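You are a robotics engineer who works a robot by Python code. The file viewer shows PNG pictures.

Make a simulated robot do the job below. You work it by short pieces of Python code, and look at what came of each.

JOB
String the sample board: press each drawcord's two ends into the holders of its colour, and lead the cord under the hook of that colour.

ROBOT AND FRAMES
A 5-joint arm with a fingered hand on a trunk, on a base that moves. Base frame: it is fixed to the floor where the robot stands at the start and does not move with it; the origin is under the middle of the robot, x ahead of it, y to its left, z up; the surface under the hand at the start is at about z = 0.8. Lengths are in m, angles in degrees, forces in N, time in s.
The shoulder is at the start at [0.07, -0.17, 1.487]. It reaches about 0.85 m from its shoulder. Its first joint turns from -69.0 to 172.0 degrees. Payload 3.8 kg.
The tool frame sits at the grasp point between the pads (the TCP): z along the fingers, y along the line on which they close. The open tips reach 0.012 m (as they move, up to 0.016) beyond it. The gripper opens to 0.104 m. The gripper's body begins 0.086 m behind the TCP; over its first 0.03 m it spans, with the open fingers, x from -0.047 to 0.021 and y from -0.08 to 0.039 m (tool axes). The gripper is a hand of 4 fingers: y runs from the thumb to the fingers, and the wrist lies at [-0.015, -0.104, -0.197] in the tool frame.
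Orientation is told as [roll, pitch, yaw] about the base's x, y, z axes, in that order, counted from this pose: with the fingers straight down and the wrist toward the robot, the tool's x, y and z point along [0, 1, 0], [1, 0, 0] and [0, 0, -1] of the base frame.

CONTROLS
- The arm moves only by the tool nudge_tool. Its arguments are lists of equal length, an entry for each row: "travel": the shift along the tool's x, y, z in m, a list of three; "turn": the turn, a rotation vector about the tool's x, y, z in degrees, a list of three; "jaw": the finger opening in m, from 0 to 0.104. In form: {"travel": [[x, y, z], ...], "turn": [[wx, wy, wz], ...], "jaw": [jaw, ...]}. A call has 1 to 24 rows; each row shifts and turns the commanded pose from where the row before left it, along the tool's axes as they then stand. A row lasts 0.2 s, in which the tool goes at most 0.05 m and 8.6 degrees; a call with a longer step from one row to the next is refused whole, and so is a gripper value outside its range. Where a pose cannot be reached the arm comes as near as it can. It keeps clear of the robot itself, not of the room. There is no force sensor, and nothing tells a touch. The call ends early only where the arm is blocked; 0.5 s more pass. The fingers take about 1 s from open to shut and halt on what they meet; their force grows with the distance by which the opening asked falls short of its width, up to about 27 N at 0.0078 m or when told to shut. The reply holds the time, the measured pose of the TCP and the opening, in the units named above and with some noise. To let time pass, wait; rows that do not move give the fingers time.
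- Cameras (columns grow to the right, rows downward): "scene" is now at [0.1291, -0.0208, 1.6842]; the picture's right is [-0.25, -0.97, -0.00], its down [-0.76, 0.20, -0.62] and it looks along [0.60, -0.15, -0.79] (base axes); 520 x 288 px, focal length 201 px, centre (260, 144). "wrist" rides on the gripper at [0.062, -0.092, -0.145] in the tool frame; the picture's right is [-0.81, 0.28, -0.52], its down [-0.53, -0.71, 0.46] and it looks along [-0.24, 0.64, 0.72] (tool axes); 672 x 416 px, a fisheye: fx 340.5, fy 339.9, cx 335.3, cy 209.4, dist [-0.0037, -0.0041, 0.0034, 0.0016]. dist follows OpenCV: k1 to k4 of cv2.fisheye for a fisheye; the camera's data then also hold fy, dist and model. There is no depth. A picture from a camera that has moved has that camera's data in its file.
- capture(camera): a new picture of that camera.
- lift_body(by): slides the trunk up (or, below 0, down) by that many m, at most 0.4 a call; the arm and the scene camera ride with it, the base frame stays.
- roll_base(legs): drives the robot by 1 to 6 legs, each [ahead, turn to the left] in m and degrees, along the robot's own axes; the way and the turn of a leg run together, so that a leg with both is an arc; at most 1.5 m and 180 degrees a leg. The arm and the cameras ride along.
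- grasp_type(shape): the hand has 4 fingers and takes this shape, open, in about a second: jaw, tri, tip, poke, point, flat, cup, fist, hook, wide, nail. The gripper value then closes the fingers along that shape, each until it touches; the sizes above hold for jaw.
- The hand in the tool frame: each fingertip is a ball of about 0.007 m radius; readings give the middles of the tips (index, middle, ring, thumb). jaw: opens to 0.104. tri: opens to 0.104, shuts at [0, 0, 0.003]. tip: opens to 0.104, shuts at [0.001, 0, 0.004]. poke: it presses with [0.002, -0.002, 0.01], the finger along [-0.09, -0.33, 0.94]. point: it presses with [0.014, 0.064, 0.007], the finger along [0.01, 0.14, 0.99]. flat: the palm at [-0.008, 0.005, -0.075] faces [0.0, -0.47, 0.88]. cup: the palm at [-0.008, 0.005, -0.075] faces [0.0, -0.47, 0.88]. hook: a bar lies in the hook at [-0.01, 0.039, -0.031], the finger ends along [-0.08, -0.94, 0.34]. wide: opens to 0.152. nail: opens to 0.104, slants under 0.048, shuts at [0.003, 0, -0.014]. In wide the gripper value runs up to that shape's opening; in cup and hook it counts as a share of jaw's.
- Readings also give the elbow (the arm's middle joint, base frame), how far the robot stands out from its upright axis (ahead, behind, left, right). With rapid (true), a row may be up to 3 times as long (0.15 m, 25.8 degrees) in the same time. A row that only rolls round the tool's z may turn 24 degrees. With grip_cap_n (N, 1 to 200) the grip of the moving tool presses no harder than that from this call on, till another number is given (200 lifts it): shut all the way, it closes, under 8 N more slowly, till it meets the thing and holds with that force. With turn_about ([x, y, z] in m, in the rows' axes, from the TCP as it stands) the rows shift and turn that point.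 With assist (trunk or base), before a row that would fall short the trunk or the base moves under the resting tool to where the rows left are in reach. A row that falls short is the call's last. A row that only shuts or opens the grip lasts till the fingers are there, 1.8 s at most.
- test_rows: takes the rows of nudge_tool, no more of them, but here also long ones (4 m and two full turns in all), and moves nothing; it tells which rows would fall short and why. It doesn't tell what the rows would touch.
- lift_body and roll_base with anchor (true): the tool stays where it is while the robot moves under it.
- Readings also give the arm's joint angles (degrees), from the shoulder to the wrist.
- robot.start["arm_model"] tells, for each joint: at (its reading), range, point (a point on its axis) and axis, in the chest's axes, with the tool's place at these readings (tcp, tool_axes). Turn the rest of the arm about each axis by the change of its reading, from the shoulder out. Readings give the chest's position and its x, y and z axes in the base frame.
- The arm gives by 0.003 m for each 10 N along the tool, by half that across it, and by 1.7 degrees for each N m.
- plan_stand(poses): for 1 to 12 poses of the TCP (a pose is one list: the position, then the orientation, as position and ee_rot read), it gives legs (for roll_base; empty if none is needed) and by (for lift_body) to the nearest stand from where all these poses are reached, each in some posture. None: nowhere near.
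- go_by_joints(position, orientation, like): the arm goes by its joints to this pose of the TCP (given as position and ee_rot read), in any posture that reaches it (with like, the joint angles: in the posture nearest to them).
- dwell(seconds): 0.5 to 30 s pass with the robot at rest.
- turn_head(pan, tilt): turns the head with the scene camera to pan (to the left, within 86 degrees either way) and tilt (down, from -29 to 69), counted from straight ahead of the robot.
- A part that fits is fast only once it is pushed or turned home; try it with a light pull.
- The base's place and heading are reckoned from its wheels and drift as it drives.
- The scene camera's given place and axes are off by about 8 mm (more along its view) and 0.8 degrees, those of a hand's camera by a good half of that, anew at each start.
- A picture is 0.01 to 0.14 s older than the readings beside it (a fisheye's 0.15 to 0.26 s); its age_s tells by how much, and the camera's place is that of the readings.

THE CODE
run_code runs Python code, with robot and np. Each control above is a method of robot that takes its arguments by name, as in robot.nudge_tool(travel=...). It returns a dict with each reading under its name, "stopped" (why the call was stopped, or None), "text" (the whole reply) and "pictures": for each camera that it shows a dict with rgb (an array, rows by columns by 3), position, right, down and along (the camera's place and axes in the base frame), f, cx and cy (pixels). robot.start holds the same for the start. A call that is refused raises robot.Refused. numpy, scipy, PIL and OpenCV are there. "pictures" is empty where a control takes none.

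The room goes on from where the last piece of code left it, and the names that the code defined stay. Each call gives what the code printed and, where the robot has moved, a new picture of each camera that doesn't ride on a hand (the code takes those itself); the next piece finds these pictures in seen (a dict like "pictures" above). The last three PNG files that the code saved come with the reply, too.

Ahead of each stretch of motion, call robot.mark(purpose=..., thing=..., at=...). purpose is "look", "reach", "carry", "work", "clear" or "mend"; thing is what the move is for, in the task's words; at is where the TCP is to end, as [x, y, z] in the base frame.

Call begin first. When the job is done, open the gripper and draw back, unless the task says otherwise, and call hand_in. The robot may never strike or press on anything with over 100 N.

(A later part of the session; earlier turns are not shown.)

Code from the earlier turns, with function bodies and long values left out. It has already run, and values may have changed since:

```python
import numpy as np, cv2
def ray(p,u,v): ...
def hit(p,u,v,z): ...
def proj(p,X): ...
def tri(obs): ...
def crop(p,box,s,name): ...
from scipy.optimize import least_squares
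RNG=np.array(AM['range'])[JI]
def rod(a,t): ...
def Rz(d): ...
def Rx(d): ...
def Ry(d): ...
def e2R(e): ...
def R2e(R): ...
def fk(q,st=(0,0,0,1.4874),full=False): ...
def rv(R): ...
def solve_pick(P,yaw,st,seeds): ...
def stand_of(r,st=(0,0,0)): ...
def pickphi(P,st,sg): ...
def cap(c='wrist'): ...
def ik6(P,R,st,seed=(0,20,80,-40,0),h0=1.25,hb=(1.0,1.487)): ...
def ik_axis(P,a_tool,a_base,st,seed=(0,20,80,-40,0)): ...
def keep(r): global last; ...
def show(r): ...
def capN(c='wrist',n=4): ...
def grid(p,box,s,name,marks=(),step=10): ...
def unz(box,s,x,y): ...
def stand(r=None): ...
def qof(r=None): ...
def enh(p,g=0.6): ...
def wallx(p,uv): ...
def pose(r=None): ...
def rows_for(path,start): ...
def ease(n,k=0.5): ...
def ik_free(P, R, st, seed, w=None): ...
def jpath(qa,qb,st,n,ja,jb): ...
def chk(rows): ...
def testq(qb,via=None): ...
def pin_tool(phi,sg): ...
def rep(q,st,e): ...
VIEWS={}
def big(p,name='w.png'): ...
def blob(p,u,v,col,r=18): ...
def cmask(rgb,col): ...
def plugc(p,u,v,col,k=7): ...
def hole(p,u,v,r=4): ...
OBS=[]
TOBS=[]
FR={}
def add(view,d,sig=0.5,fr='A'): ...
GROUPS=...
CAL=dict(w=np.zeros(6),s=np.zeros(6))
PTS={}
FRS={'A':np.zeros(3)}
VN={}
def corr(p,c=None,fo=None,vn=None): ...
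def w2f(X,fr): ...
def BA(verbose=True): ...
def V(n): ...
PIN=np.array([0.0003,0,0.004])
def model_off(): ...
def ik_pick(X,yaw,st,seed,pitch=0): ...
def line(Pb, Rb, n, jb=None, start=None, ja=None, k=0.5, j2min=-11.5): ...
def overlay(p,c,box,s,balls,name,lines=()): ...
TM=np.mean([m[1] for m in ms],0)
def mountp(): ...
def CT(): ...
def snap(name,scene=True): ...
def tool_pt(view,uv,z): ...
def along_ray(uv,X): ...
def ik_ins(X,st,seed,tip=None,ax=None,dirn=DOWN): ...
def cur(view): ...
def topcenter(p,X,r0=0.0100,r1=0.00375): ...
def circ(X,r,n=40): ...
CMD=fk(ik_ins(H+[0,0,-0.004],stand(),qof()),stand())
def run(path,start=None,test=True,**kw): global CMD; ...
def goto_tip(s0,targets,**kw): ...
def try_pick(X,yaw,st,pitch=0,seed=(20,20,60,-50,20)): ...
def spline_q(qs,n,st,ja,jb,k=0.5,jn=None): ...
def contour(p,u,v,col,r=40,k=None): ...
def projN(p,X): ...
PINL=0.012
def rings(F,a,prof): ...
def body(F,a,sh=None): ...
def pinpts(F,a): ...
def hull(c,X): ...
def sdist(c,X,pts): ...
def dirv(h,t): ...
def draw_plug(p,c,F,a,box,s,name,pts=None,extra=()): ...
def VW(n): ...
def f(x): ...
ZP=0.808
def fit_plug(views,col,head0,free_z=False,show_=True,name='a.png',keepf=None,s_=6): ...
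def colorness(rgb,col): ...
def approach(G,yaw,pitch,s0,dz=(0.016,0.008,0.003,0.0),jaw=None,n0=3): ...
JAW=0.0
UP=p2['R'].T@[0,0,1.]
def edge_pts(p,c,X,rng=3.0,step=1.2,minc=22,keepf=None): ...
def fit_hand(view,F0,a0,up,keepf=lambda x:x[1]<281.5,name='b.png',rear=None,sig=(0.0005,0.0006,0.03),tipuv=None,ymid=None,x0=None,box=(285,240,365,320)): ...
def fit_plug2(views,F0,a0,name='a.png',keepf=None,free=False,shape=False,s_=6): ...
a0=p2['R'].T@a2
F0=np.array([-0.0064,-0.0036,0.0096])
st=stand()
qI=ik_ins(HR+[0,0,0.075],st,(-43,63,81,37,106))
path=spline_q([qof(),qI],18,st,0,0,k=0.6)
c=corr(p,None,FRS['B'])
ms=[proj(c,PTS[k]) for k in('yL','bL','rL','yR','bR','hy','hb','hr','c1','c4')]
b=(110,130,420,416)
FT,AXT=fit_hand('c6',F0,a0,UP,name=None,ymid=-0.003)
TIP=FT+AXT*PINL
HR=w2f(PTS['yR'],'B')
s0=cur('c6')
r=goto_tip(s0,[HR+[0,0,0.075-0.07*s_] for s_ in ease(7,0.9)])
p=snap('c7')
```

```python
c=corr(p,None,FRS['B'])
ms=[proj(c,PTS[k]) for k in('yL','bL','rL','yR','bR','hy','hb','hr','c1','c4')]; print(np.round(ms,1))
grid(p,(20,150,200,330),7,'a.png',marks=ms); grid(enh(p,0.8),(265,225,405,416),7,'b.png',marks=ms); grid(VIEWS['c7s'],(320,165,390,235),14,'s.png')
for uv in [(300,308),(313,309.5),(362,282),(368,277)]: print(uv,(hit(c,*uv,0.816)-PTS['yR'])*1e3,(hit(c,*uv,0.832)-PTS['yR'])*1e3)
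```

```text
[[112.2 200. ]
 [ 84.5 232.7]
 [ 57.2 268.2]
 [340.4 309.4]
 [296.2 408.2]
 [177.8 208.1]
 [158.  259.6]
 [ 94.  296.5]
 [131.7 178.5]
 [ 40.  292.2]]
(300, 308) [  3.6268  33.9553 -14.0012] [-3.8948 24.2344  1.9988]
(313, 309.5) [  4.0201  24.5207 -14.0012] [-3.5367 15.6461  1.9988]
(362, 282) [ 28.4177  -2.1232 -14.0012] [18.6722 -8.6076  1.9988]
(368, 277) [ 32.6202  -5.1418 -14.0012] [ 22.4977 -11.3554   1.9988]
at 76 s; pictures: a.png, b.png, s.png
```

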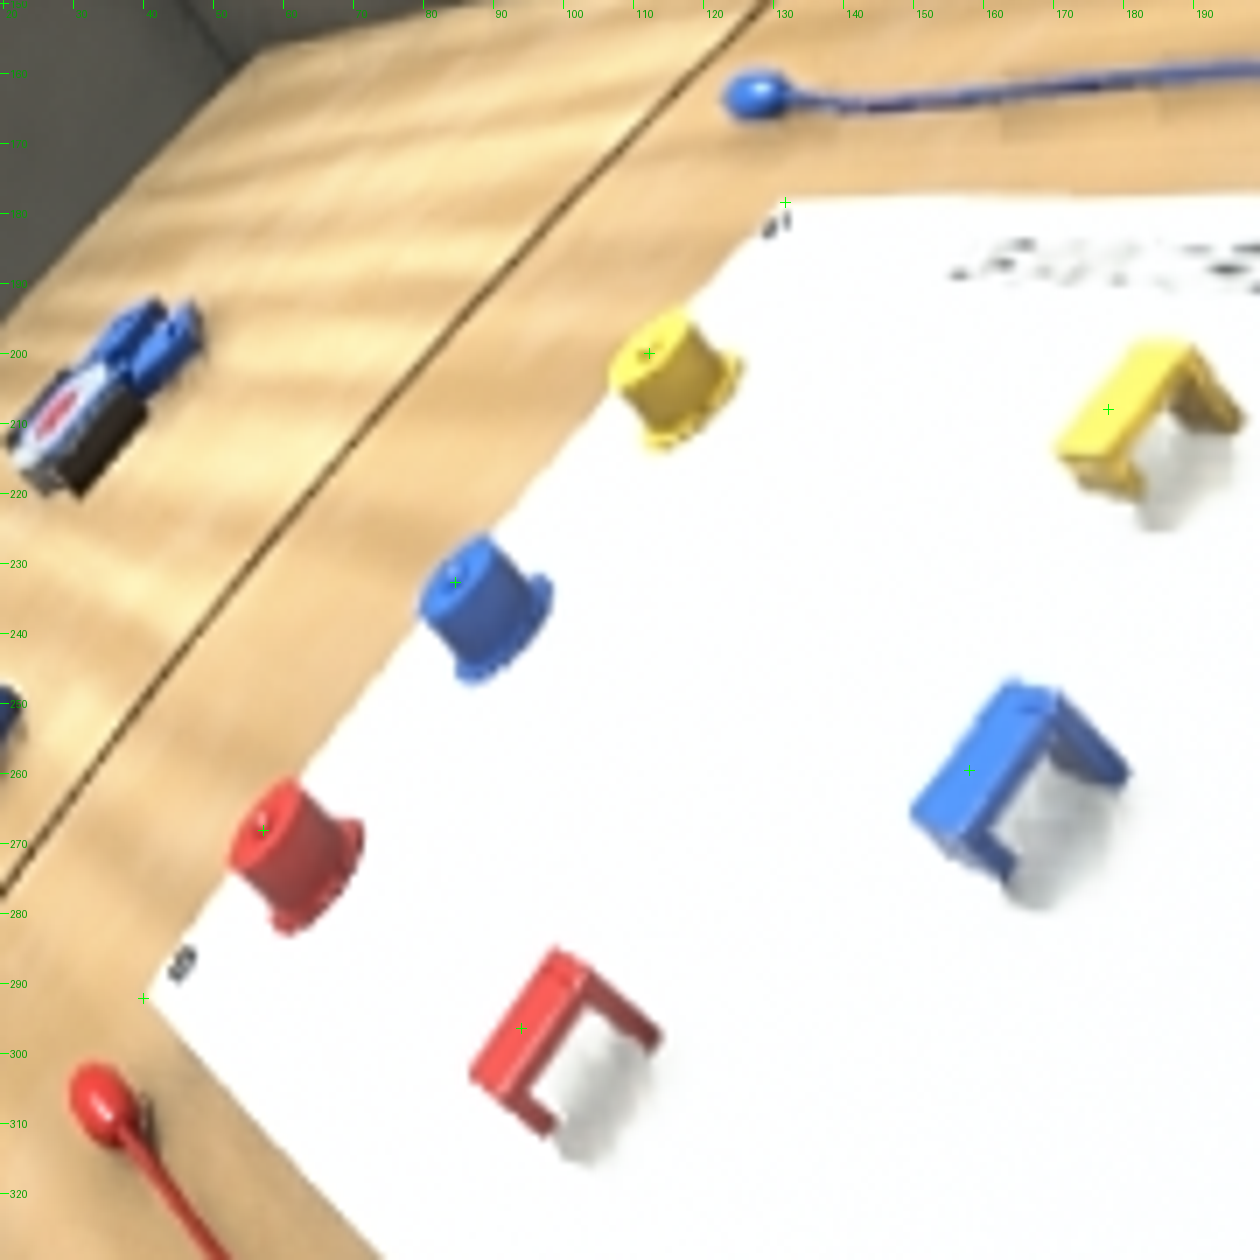

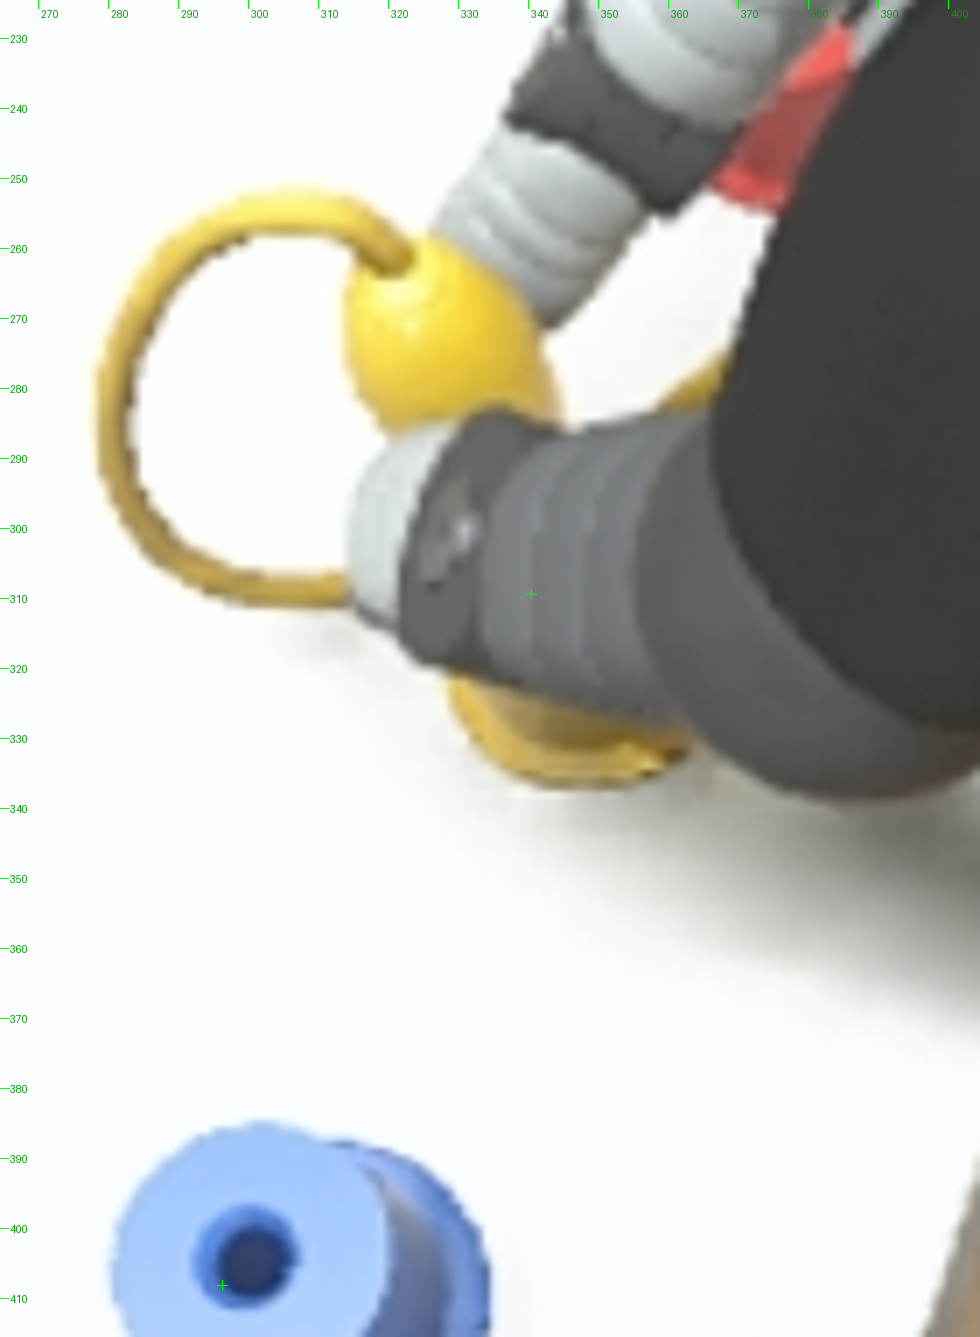

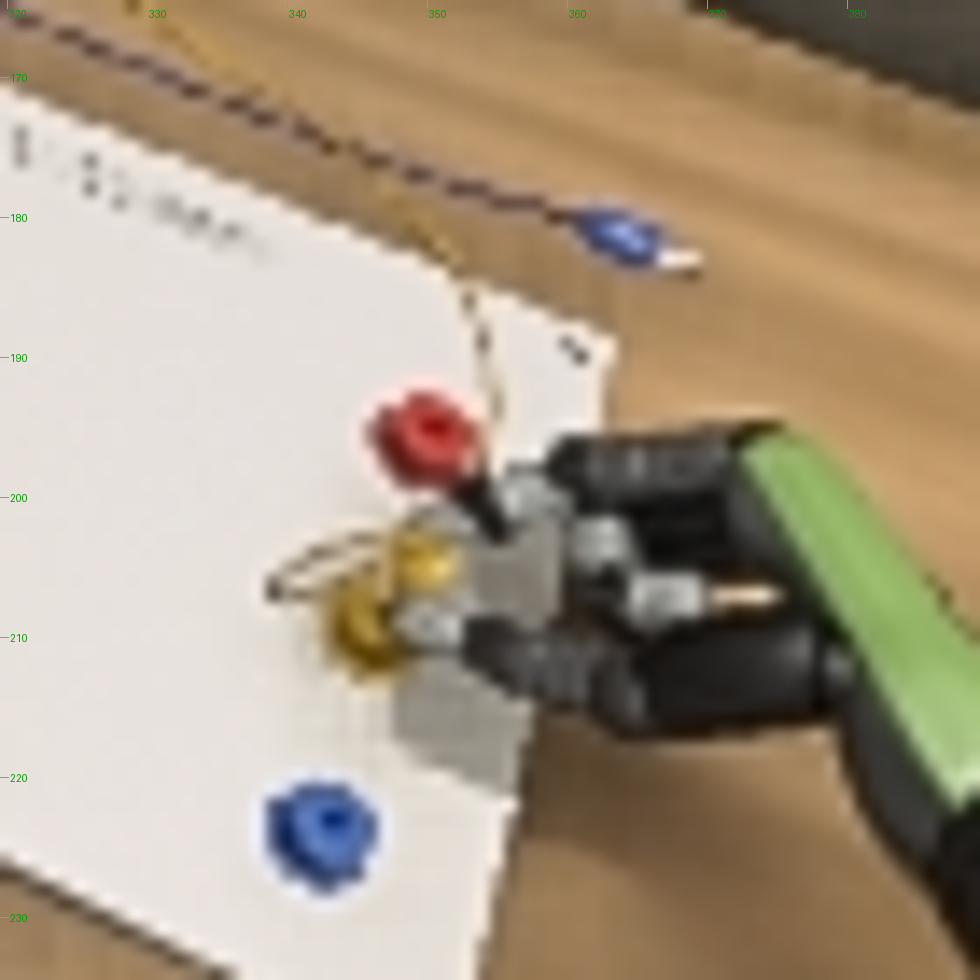

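```python
import inspect
b=(20,150,200,330); b2=(265,225,405,416)
add('c7',{k:unz(b,7,*v) for k,v in dict(yL=(650,353),bL=(455,575),rL=(262,826),hy=(1123,399),hb=(981,754),hr=(530,1022),c1=(786,203),c4=(143,996),s1=(776,225),s4=(181,964),pbL=(756,96),prL=(102,1102)).items()},0.45,'B')
add('c7',dict(bR=unz(b2,7,246,1257)),0.3,'B')
VSIG=(0.002,0.0011)
def BA(verbose=False):
    views=sorted({o[0] for o in OBS}); names=sorted({o[1] for o in OBS}); frs=sorted(set(FR[v] for v in views)-{'A'})
    for n in names:
        if n not in PTS:
            o=[o for o in OBS if o[1]==n][0]; PTS[n]=hit(VIEWS[o[0]],o[2],o[3],0.83)
    gs=list(GROUPS); ni={n:i for i,n in enumerate(names)}
    byv={v:(np.array([ni[o[1]] for o in OBS if o[0]==v]),np.array([o[2:5] for o in OBS if o[0]==v])) for v in views}
    x0=np.r_[CAL['w'],CAL['s'],np.concatenate([PTS[n] for n in names]),np.concatenate([VN.get(v,np.zeros(6)) for v in views]),np.ravel([FRS.get(f,np.zeros(3)) for f in frs]),[np.mean([PTS[n][2] for n in GROUPS[g] if n in PTS] or [0.83]) for g in gs]]
    def unpack(x):
        i=12; P=x[i:i+3*len(names)].reshape(-1,3); i+=3*len(names)
        V_={v:x[i+6*j:i+6*j+6] for j,v in enumerate(views)}; i+=6*len(views)
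        F={f:x[i+3*j:i+3*j+3] for j,f in enumerate(frs)}; F['A']=np.zeros(3); i+=3*len(frs)
        return x[:6],x[6:12],P,V_,F,dict(zip(gs,x[i:]))
    def f(x,det=False):
        cw,cs,P,V_,F,Z=unpack(x); r=[]
        for v in views:
            C=corr(VIEWS[v],cw if VIEWS[v].get('model')=='fisheye' else cs,F[FR[v]],V_[v]); I,U=byv[v]
            e=projN(C,P[I])-U[:,:2]; r.append((e/U[:,2:]).ravel())
            if det:
                for i,ee,s_ in zip(I,e,U[:,2]):
                    if np.abs(ee).max()>2.2*s_: print('  big',v,names[i],ee)
        ct=corr(mountp(),cw)
        for v,X,u,w,s_ in TOBS: r.append((proj(ct,X)-[u,w])/s_)
        r+=[cw[:3]/0.008,cw[3:]/0.005,cs[:3]/0.014,cs[3:]/0.008]
        for v in views: r+=[V_[v][:3]/VSIG[0],V_[v][3:]/VSIG[1]]
        for fr in frs: r.append(F[fr]/[0.03,0.03,0.05])
        for g in gs: r.append([(P[ni[n]][2]-Z[g])/0.0002 for n in GROUPS[g] if n in ni]+[(Z[g]-0.83)/0.1])
        g=lambda n:P[ni[n]]
        d=[g('yL')-g('bL'),g('bL')-g('rL'),g('rR')-g('yR'),g('yR')-g('bR')]; dm=np.mean(d,0)
        r.append(np.ravel([(x_-dm)[:2] for x_ in d])/0.0003)
        return np.concatenate(r)
    sol=least_squares(f,x0,x_scale=0.001,loss='soft_l1',f_scale=2,max_nfev=12)
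    cw,cs,P,V_,F,Z=unpack(sol.x); CAL['w']=cw; CAL['s']=cs; PTS.update(dict(zip(names,P))); VN.update(V_); FRS.update(F)
    print('cost',round(sol.cost,1),'n',len(OBS),'w rot deg',np.degrees(cw[:3]),'t mm',cw[3:]*1e3,'Z',{k:round(float(v),4) for k,v in Z.items()},'F',F); f(sol.x,True)
    return Z
Z=BA()
for v in ('b1','b2','b4','c0','c1','c6','c7'): print(v,np.degrees(VN[v][:3]),VN[v][3:]*1e3)
FT,AXT=fit_hand('c7',F0,a0,UP,name='b.png',ymid=-0.003); TIP=FT+AXT*PINL
HR=w2f(PTS['yR'],'B'); s0=cur('c7'); print((s0[0]+s0[1]@TIP-HR)*1e3,s0[1]@AXT)
c=V('c7'); overlay(p,c,(265,225,405,416),6,[],'a.png',[(circ(HR-[0,0,0.0148],0.0140),(255,0,0)),(circ(HR-[0,0,0.014],0.011),(255,0,0)),(circ(HR,0.004),(255,0,0)),(circ(w2f(PTS['bR'],'B'),0.011),(255,0,0)),(circ(w2f(PTS['bR'],'B')-[0,0,0.0148],0.014),(255,0,0))])
```

```text
cost 47.6 n 127 w rot deg [-0.5233  0.2241 -0.3096] t mm [-1.8658 -0.723   8.0258] Z {'zp': 0.8085, 'zb': 0.8142, 'zs': 0.8301, 'zh': 0.8307, 'zw': 0.8155} F {'B': array([-0.0004,  0.0007, -0.0006]), 'A': array([0., 0., 0.])}
b1 [-0.03    0.0183 -0.008 ] [ 0.284   0.5766 -0.6588]
b2 [ 0.034  -0.0445 -0.054 ] [-0.2345 -0.6423  0.0566]
b4 [ 0.0325 -0.0155  0.0166] [ 0.3629 -0.3221 -0.0353]
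c0 [ 0.0091  0.004  -0.0073] [-0.0657  0.2529 -0.2036]
c1 [ 0.0123 -0.0083  0.0397] [ 1.533   0.2981 -0.1011]
c6 [-0.0284  0.0057  0.1373] [-0.1917 -0.9046 -0.4249]
c7 [-0.0303 -0.0056 -0.1168] [-2.2138  0.65   -0.0932]
c7 d(mm) [-0.1 -0.6 -1.2] deg [ 3.2 -0.2] bias 0.02 centre [ 1.8 -3.6  4.5] axis [-0.7723 -0.0115  0.6352] tip [-14.8  -3.8  18.1] rms 0.35
[ 0.5051 -0.2838  5.0014] [-0.0044 -0.003  -1.    ]
at 76 s; pictures: b.png, a.png
```

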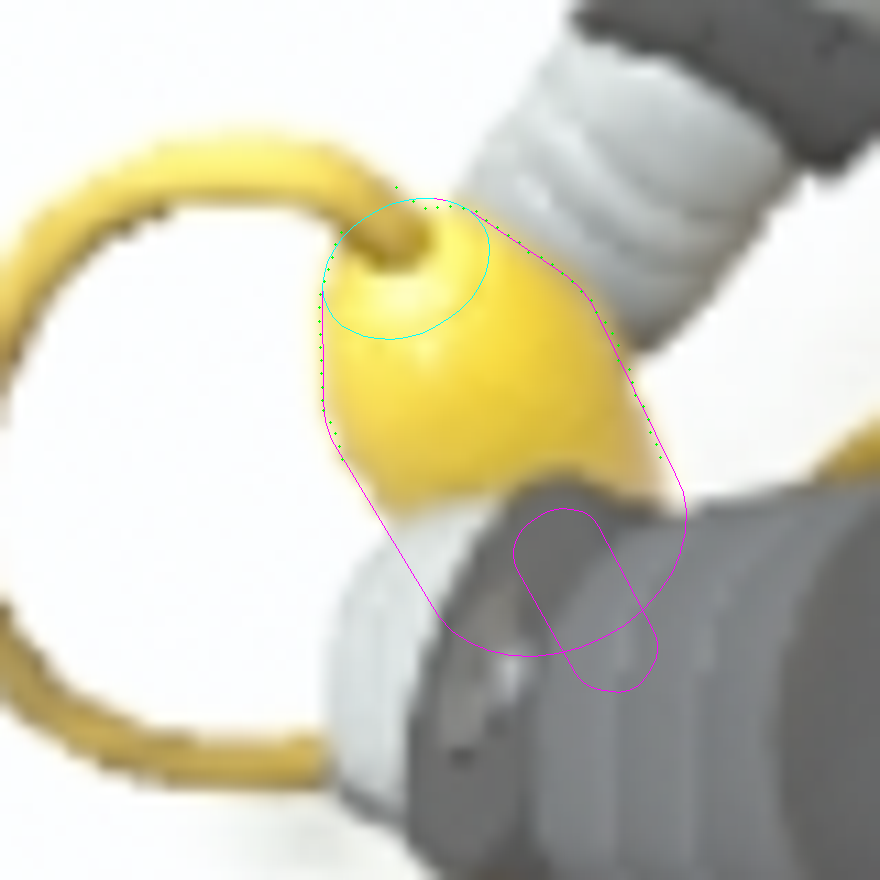

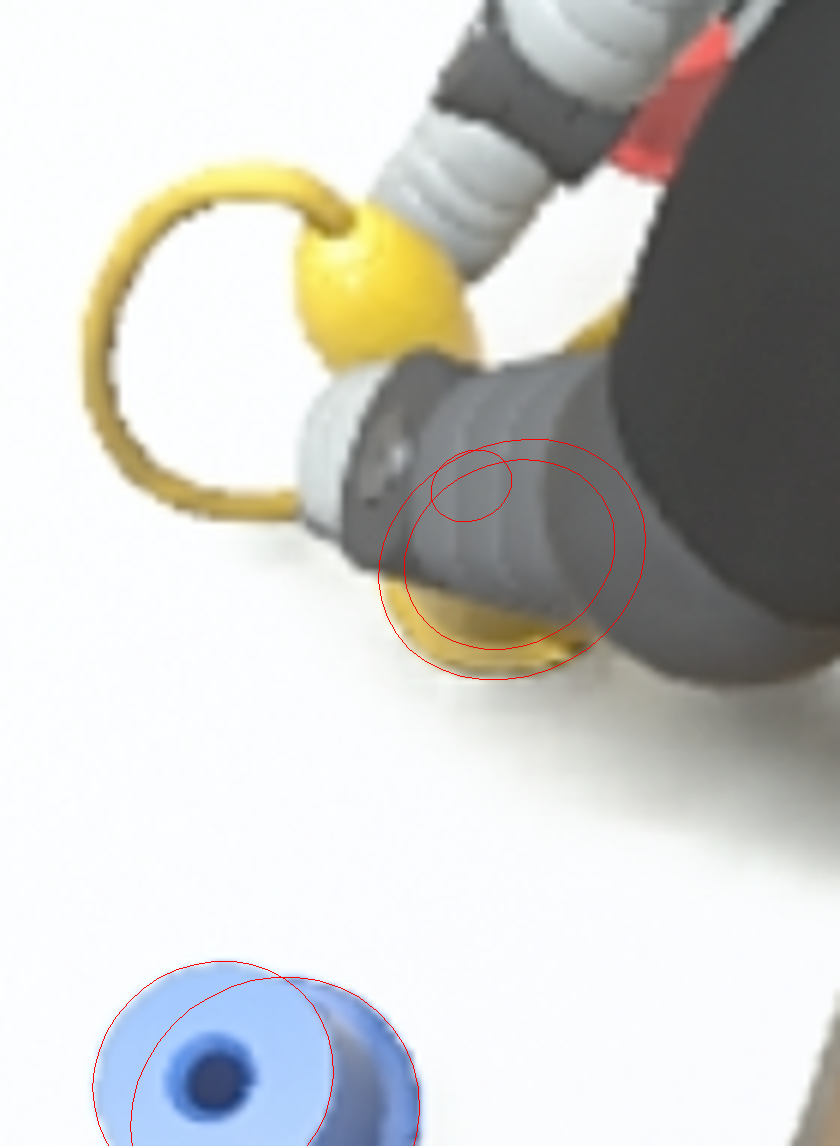

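```python
def track(old,new,fr=None,skip=()):
    # carry the marked points of a near view over to a new one by template matching
    fr=fr or FR[old]; po,pn=VIEWS[old],VIEWS[new]; co=VW(old); cn=corr(pn,None,FRS[fr],VN.get(old)); d={}
    for o in [o for o in OBS if o[0]==old and o[1] in PTS and o[1] not in skip]:
        X=PTS[o[1]]; uo=np.array(o[2:4]); un=uo+proj(cn,X)-proj(co,X); r=int(np.clip(0.009*340/np.linalg.norm(X-co['position']),6,14)); s_=7; K=4
        if min(*un,*uo)<r or max(un[0],uo[0])>672-r*0.6 or max(un[1],uo[1])>416-r*0.6: continue
        g=lambda im,c,r_:cv2.warpAffine(im,np.array([[1/K,0,c[0]-r_],[0,1/K,c[1]-r_]]),(2*r_*K+1,2*r_*K+1),flags=cv2.INTER_CUBIC|cv2.WARP_INVERSE_MAP,borderMode=cv2.BORDER_REPLICATE)
        m=cv2.matchTemplate(g(pn['rgb'],un,r+s_),g(po['rgb'],uo,r),cv2.TM_CCOEFF_NORMED); _,mx,_,loc=cv2.minMaxLoc(m)
        if mx>0.85: d[o[1]]=un+np.array(loc)/K-s_
    return d
def pnp(view,d,fr,sig=0.4,keep_=True):
    p=VIEWS[view]; X=np.array([PTS[k] for k in d]); U=np.array(list(d.values()))
    f=lambda x:np.r_[((projN(corr(p,None,FRS[fr],x),X)-U)/sig).ravel(),x[:3]/0.002,x[3:]/0.0013]
    sol=least_squares(f,np.zeros(6),x_scale=1e-3,loss='soft_l1',f_scale=1.5); VN[view]=sol.x; FR[view]=fr
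    if keep_: add(view,d,0.6,fr)
    print(view,'pnp n',len(d),'rms px',(np.std(sol.fun[:-6])*sig).round(2),'shift mm',(sol.x[3:]*1e3).round(1))
def shift_tip(dv,n=3,**kw):
    # move the commanded pose by dv, keeping the pin's direction
    st=stand(); P,R=CMD; X=P+R@TIP; dirn=R@AXT; q=qof(); path=[]
    dvs=np.atleast_2d(dv) if np.ndim(dv)==2 else [np.array(dv)*s_ for s_ in ease(n,0.6)]
    for d in dvs:
        q=ik_ins(X+d,st,q,dirn=dirn); path.append((*fk(q,st),JAW))
    return run(path,start=CMD,test=False,**kw)
r=shift_tip([-0.0005,0.0003,-0.008],4); print(r['fingertips'],r['chest axes'][2])
p=snap('c8'); pnp('c8',track('c7','c8'),'B',keep_=False)
s0=cur('c8'); print('old tip',(s0[0]+s0[1]@TIP-HR)*1e3)
F_,A_=fit_hand('c8',FT,AXT,UP,name='b.png',sig=(0.002,0.002,0.15),ymid=-0.0035); print('refit tip',(s0[0]+s0[1]@(F_+A_*PINL)-HR)*1e3)
```

```text
t 77.0 P [0.5937, -0.4412, 0.8505] e [50.5, -0.5, -0.7] w 0.0083 q [-36.7, 46.5, 78.5, 20.6, 105.5] base [0.0902, -0.3046, 37.2] h 1.3774 stopped None
[[0.0016, 0.009, 0.0045], [-0.0085, -0.002, -0.0569], [-0.0246, -0.0043, -0.0641], [-0.0004, -0.0155, 0.0031]] [-0.0002, -0.0002, 1.0]
c8 reading - camera-derived TCP (mm) [-1.1924 -0.5683  0.2262] deg [-0.0382 -0.0186 -0.1144]
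c8 pnp n 13 rms px 0.37 shift mm [-1.7  0.1 -0.1]
old tip [-0.2764 -0.1895 -2.8781]
c8 d(mm) [-0.   0.1 -0.3] deg [-2.6  0.9] bias -0.06 centre [ 2.  -3.5  4.7] axis [-0.7821 -0.0569  0.6205] tip [-14.8  -4.7  18. ] rms 0.41
refit tip [-1.1523 -0.253  -2.8087]
at 77 s; pictures: scene, b.png
```

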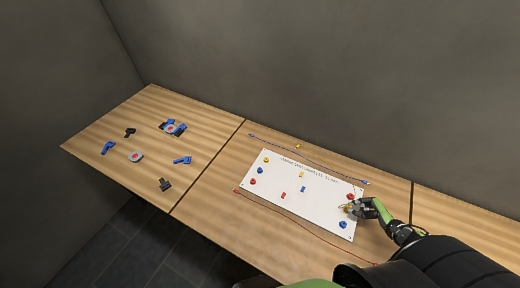

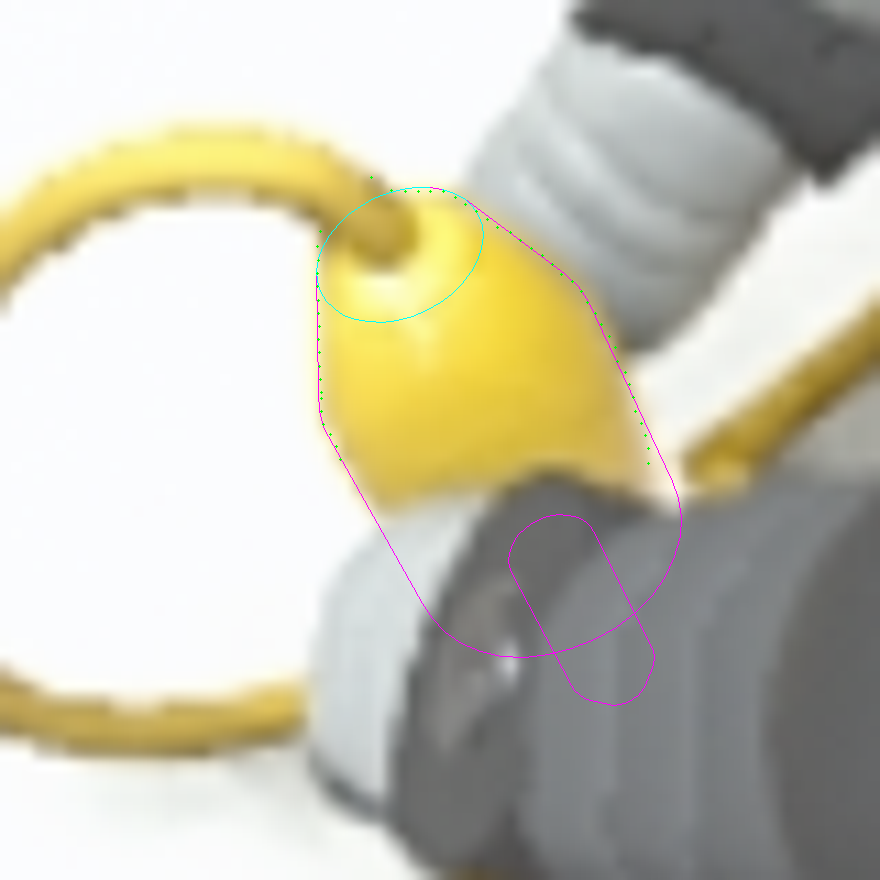

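```python
def status(old,new,H_,fr='B',name='b.png',ymid=-0.0035,keepf=lambda x:x[1]<281):
    global p
    p=snap(new); pnp(new,track(old,new),fr,keep_=False); s0=cur(new)
    F_,A_=fit_hand(new,FT,AXT,UP,name=name,sig=(0.002,0.002,0.15),ymid=ymid,keepf=keepf)
    print('nominal tip',((s0[0]+s0[1]@TIP-H_)*1e3).round(1),'refit tip',((s0[0]+s0[1]@(F_+A_*PINL)-H_)*1e3).round(1),'axis',(s0[1]@A_).round(3),'tips',last['fingertips'][0],last['fingertips'][3],'chest',last['chest axes'][2])
r=shift_tip([0,0,-0.004],3)
status('c7','c9',HR)
```

```text
t 77.9 P [0.5941, -0.4409, 0.8462] e [50.7, -0.4, -1.7] w 0.0068 q [-36.2, 45.7, 78.0, 20.3, 105.4] base [0.0901, -0.3046, 37.2] h 1.3789 stopped None
c9 reading - camera-derived TCP (mm) [-0.0158  0.6399 -0.7203] deg [ 0.0135 -0.066  -0.1637]
c9 pnp n 13 rms px 0.27 shift mm [-0.5  1.1  0.5]
c9 d(mm) [-0.3  0.1 -0.7] deg [-0.  3.] bias -0.01 centre [ 2.4 -3.5  4.8] axis [-0.8047 -0.0099  0.5936] tip [-14.9  -3.7  17.5] rms 0.33
nominal tip [-0.1  0.2 -5.8] refit tip [-0.  -0.3 -5.5] axis [-0.004 -0.053 -0.999] tips [0.0025, 0.0082, 0.0036] [-0.0004, -0.0155, 0.0031] chest [-0.0007, -0.0003, 1.0]
at 78 s; pictures: scene, b.png
```

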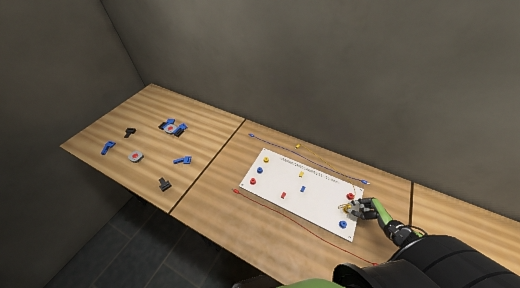

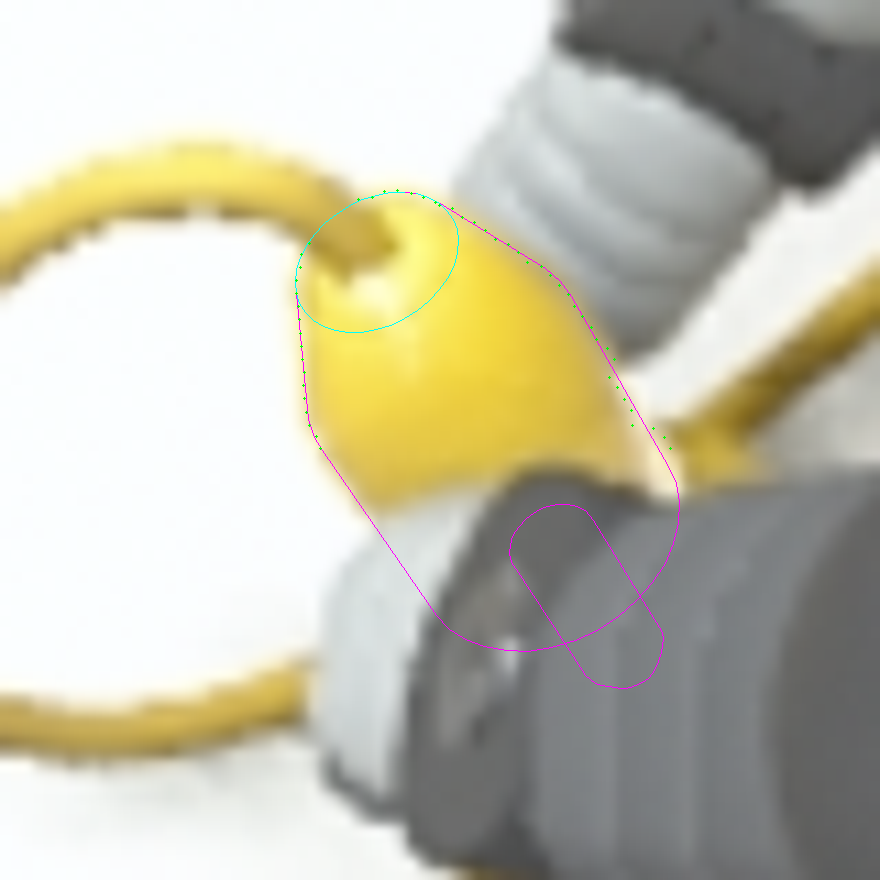

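```python
r=shift_tip([0,-0.0006,-0.0045],3,grip_cap_n=18)
status('c7','c10',HR)
```

```text
t 78.7 P [0.5944, -0.4409, 0.8433] e [50.9, -0.6, -2.3] w 0.0058 q [-35.6, 44.9, 77.3, 20.3, 105.1] base [0.0901, -0.3046, 37.2] h 1.379 stopped None
c10 reading - camera-derived TCP (mm) [0.0773 0.0526 0.0953] deg [ 0.0618 -0.2074 -0.0674]
c10 pnp n 13 rms px 0.28 shift mm [-0.2  1.   1.1]
c10 d(mm) [-0.6  0.1 -0.7] deg [-0.5  4.7] bias 0.06 centre [ 2.7 -3.5  4.6] axis [-0.8221 -0.017   0.5691] tip [-14.9  -3.9  16.8] rms 0.4
nominal tip [ 0.7  0.4 -8.8] refit tip [ 0.7 -0.6 -8.1] axis [-0.012 -0.081 -0.997] tips [0.0014, 0.0065, 0.0036] [0.0011, -0.0149, 0.0035] chest [-0.0011, -0.0002, 1.0]
at 79 s; pictures: scene, b.png
```

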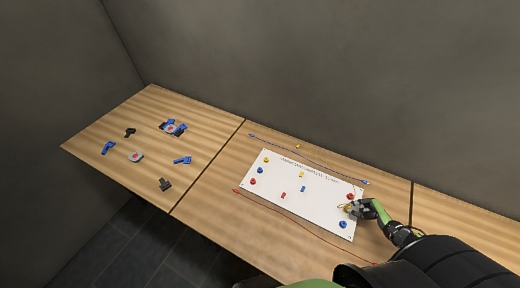

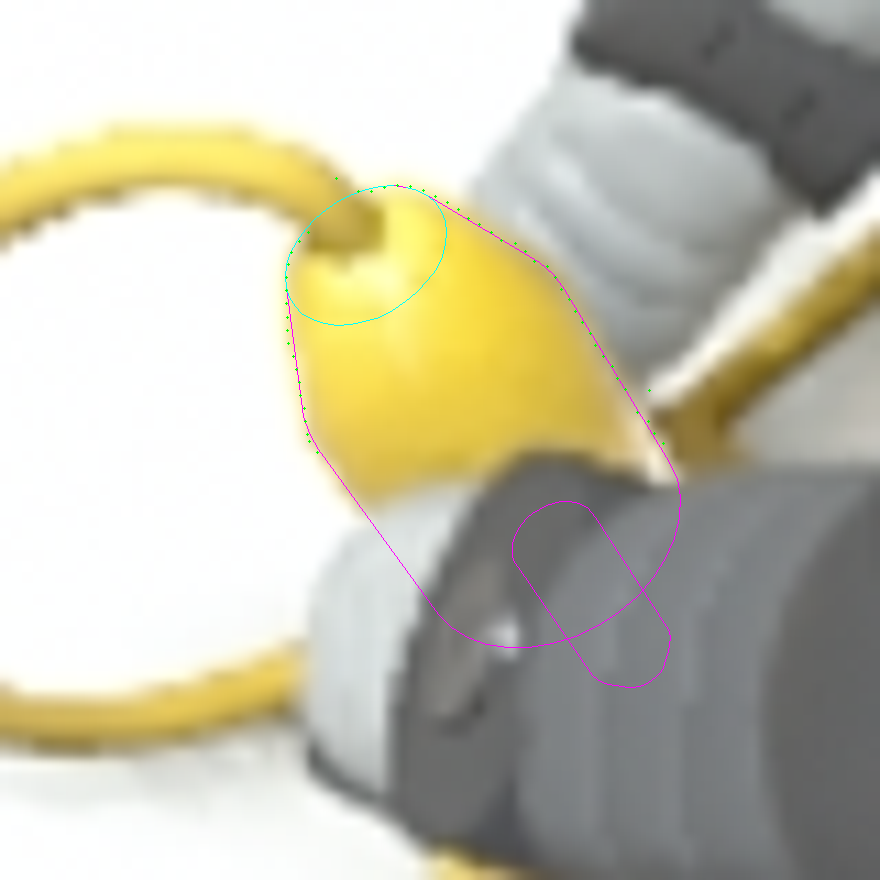

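```python
r=shift_tip([-0.0003,-0.001,-0.006],4,grip_cap_n=22)
status('c7','c11',HR)
```

```text
t 79.9 P [0.5948, -0.4427, 0.8383] e [50.6, -0.6, -3.2] w 0.0054 q [-34.9, 44.0, 76.3, 20.2, 104.5] base [0.0901, -0.3046, 37.2] h 1.3768 stopped None
c11 reading - camera-derived TCP (mm) [ 0.4585 -1.2678 -1.4575] deg [-0.1488  0.0205 -0.0505]
c11 pnp n 13 rms px 0.3 shift mm [-0.5  0.3 -0.8]
c11 d(mm) [-2.1  0.3 -1. ] deg [0.3 1.2] bias 0.04 centre [ 4.  -3.3  3.9] axis [-0.7848 -0.006   0.6197] tip [-12.9  -3.4  17.2] rms 0.38
nominal tip [  0.4  -0.6 -14.2] refit tip [  0.8  -0.  -12.1] axis [ 0.004 -0.019 -1.   ] tips [0.0017, 0.007, 0.0037] [0.0012, -0.0139, 0.0026] chest [-0.0019, -0.0003, 1.0]
at 80 s; pictures: scene, b.png
```

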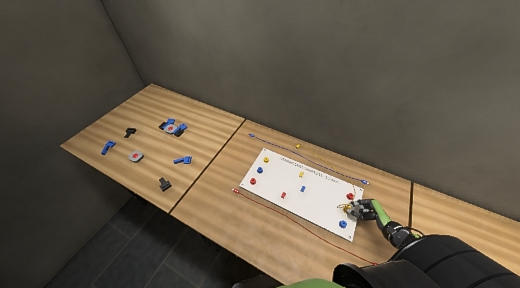

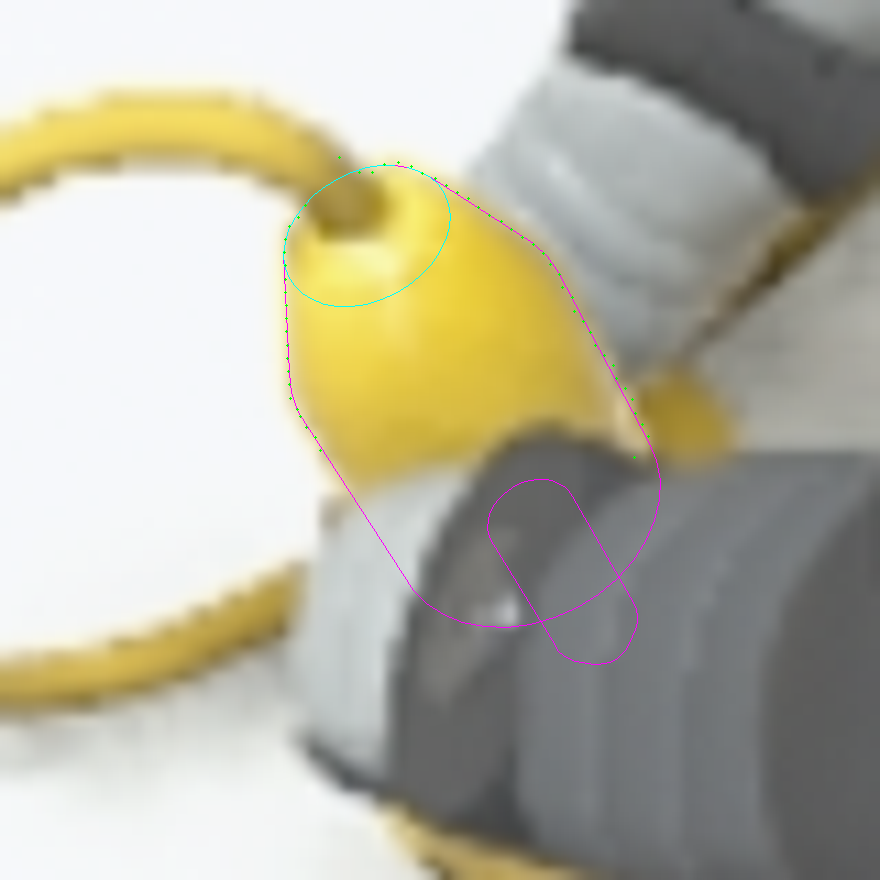

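```python
r=shift_tip([0,0.0005,0.0062],3,grip_cap_n=10)
status('c7','c12',HR)
```

```text
t 81.0 P [0.5945, -0.4429, 0.8403] e [50.5, -0.5, -2.4] w 0.0069 q [-35.6, 44.7, 77.1, 20.2, 104.7] base [0.0902, -0.3046, 37.2] h 1.3774 stopped None
c12 reading - camera-derived TCP (mm) [-1.002  -0.5942  0.7777] deg [ 0.0442 -0.1673 -0.0334]
c12 pnp n 13 rms px 0.39 shift mm [-1.9  1.3  0.8]
c12 d(mm) [-0.6 -0.  -0.4] deg [0.7 2. ] bias 0.11 centre [ 2.5 -3.6  4.4] axis [-0.7934  0.0029  0.6087] tip [-14.5  -3.5  17.4] rms 0.33
nominal tip [  0.3  -0.4 -12.6] refit tip [  0.6  -0.8 -11.9] axis [ 0.01  -0.038 -0.999] tips [0.0017, 0.007, 0.0037] [0.0, -0.0139, 0.0034] chest [0.0001, -0.0003, 1.0]
at 81 s; pictures: scene, b.png
```

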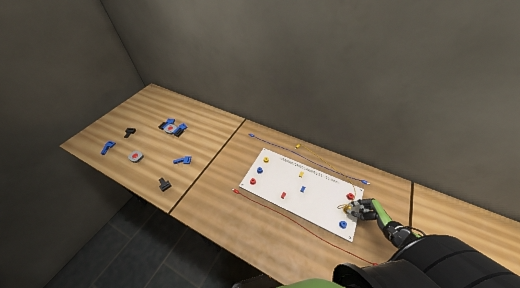

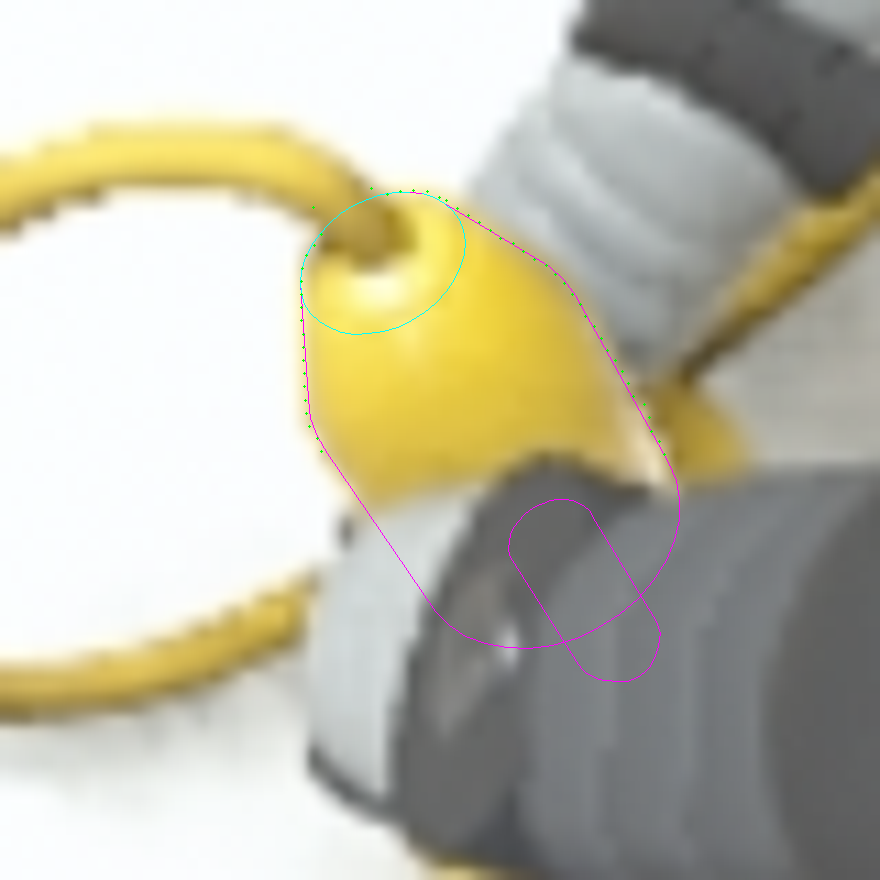

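```python
robot.mark(purpose='clear',thing='yellow drawcord, right end',at=[0.594,-0.47,0.89])
st=stand(); P,R=CMD; P=P+[0,0,-0.001]; q=qof(); path=[(P,R,0.03)]
for d in ([0,-0.003,0.003],[0,-0.01,0.012],[0,-0.02,0.028],[0,-0.027,0.044],[0,-0.03,0.055]):
    q=ik_free(P+d,R,st,q); path.append((*fk(q,st),0.03))
r=run(path,start=CMD); JAW=0.03
p=snap('c13'); big(p)
```

```text
t 83.9 P [0.5932, -0.4716, 0.895] e [53.9, 5.0, 6.6] w 0.0318 q [-43.0, 57.9, 77.2, 31.5, 117.2] base [0.0902, -0.3046, 37.2] h 1.3807 stopped None
c13 reading - camera-derived TCP (mm) [ 0.676  -0.8355 -0.4804] deg [-0.0368 -0.0057 -0.1569]
at 84 s; pictures: scene, w.png
```

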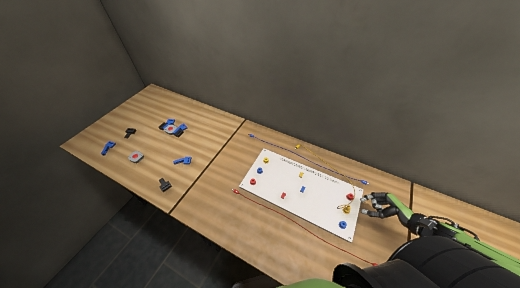

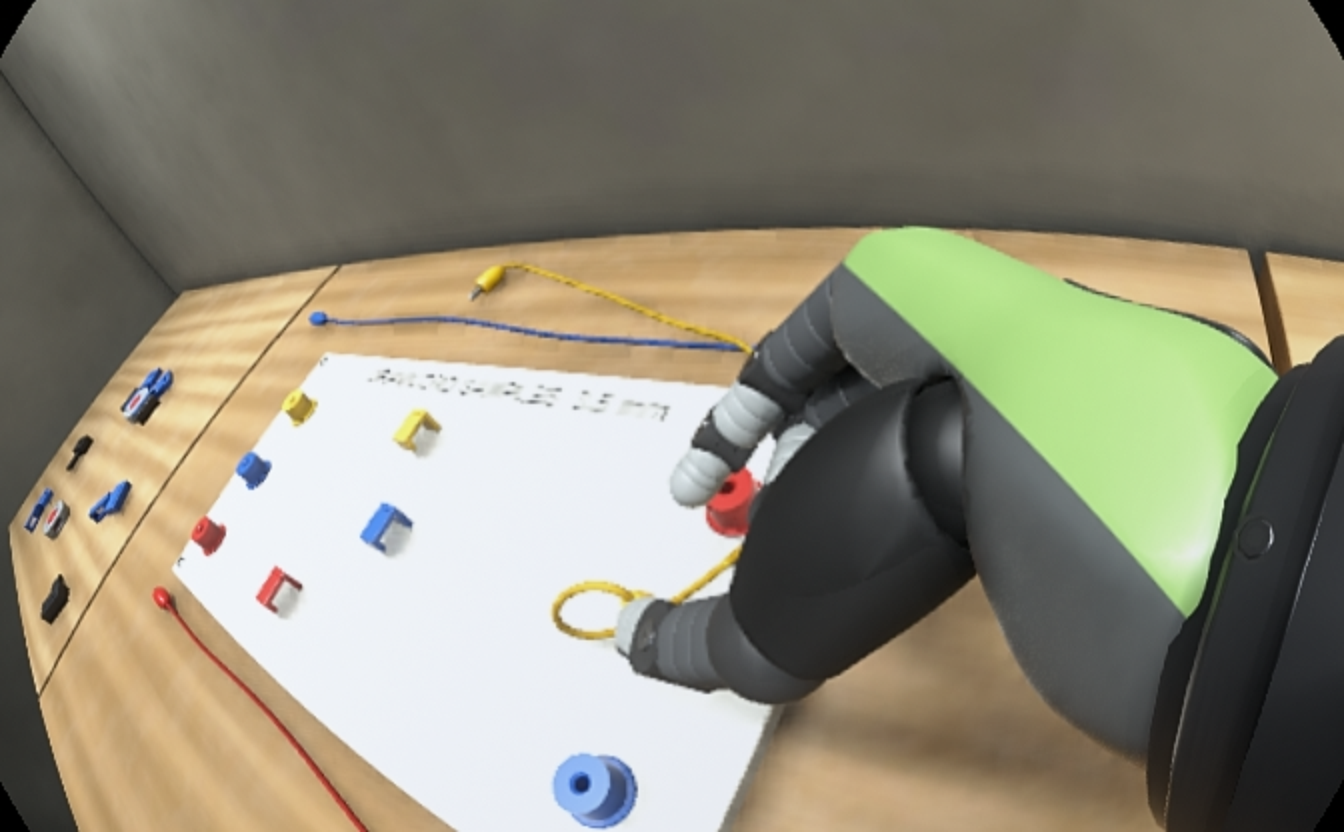

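```python
pnp('c13',track('c7','c13'),'B',keep_=False)
c=V('c6'); F0_=hit(c,312,146,ZP); print(F0_)
FL,AL=fit_plug2(['c6','c7','c13'],F0_,dirv(np.radians(183),0),name='a.png',s_=5)
x0,y0,hd,h=stand()
def ik_roll(X,roll,st,seed):
    # pinch axis level, given roll; yaw free
    def f(x):
        p_,Rr=fk(x,st); e=R2e(Rr); return np.r_[(p_+Rr@PIN-X)*5,np.radians(e[0]-roll),np.radians(e[1])]
    r=least_squares(f,seed,bounds=(RNG[:,0],RNG[:,1]),x_scale=50); return r.x,r.cost
def scan(X,rolls,hs,hds):
    for hd_ in hds:
        for h_ in hs:
            s_='hd %d h %.2f: '%(hd_,h_)
            for ro in rolls:
                st=(x0,y0,hd_,h_); out=set()
                for seed in [(20,10,70,-50,ro*1.5),(-30,45,80,20,100),(0,50,90,-80,30)]:
                    q,c_=ik_roll(np.array(X),ro,st,np.clip(seed,RNG[:,0]+1,RNG[:,1]-1))
                    if c_<1e-8:
                        p_,R_,J=fk(q,st,True)
                        if q[1]>-9 and J[2][2]>0.89: out.add(int(round(R2e(R_)[2])))
                s_+=' r%d:%s'%(ro,sorted(out))
            print(s_)
scan(FL-AL*0.01,(-50,-40,-30,-15,0,15),(1.17,1.25,1.33),(37.2,47,57))
print()
scan([0.66,-0.34,0.822],(-50,-40,-30,-15,0,15,35,42,50),(1.17,1.25,1.33,1.38,1.43),(37.2,))
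```

```text
c13 pnp n 11 rms px 0.39 shift mm [-0.3  0.6  0.4]
[ 0.8202 -0.1729  0.808 ]
front [ 0.8219 -0.1717  0.8079] heading,tilt [-174.339     1.1636] shape [ 6.75 15.   23.2   3.9 ] rms [np.float64(0.6), np.float64(0.82), np.float64(0.62)]
hd 37 h 1.17:  r-50:[] r-40:[60] r-30:[50] r-15:[31] r0:[8] r15:[-12]
hd 37 h 1.25:  r-50:[70] r-40:[62] r-30:[52] r-15:[33] r0:[10] r15:[-9]
hd 37 h 1.33:  r-50:[71] r-40:[63] r-30:[54] r-15:[35] r0:[13] r15:[-6]
hd 47 h 1.17:  r-50:[65] r-40:[54] r-30:[42] r-15:[19] r0:[-5] r15:[-24]
hd 47 h 1.25:  r-50:[69] r-40:[58] r-30:[46] r-15:[23] r0:[-1] r15:[-19]
hd 47 h 1.33:  r-50:[72] r-40:[62] r-30:[50] r-15:[28] r0:[4] r15:[-14]
hd 57 h 1.17:  r-50:[61] r-40:[45] r-30:[29, 62] r-15:[0, 54] r0:[-28, 36] r15:[-45, 14]
hd 57 h 1.25:  r-50:[70] r-40:[54] r-30:[36] r-15:[8] r0:[-20] r15:[-36]
hd 57 h 1.33:  r-50:[75] r-40:[61] r-30:[45] r-15:[18] r0:[-9] r15:[-25]

hd 37 h 1.17:  r-50:[] r-40:[49, 82] r-30:[74] r-15:[] r0:[-27, 91] r15:[-42] r35:[-41, 33] r42:[27] r50:[22]
hd 37 h 1.25:  r-50:[77] r-40:[58] r-30:[41] r-15:[12] r0:[-16] r15:[-31] r35:[-26] r42:[-16] r50:[-7]
hd 37 h 1.33:  r-50:[76] r-40:[63] r-30:[48] r-15:[21] r0:[-5] r15:[-20] r35:[-20] r42:[-18] r50:[-15]
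hd 37 h 1.38:  r-50:[76] r-40:[65] r-30:[51] r-15:[26] r0:[1] r15:[-15] r35:[-19] r42:[-18] r50:[-17]
hd 37 h 1.43:  r-50:[75] r-40:[65] r-30:[53] r-15:[29] r0:[5] r15:[-11] r35:[-18] r42:[-18] r50:[-19]
at 84 s; pictures: a.png
```

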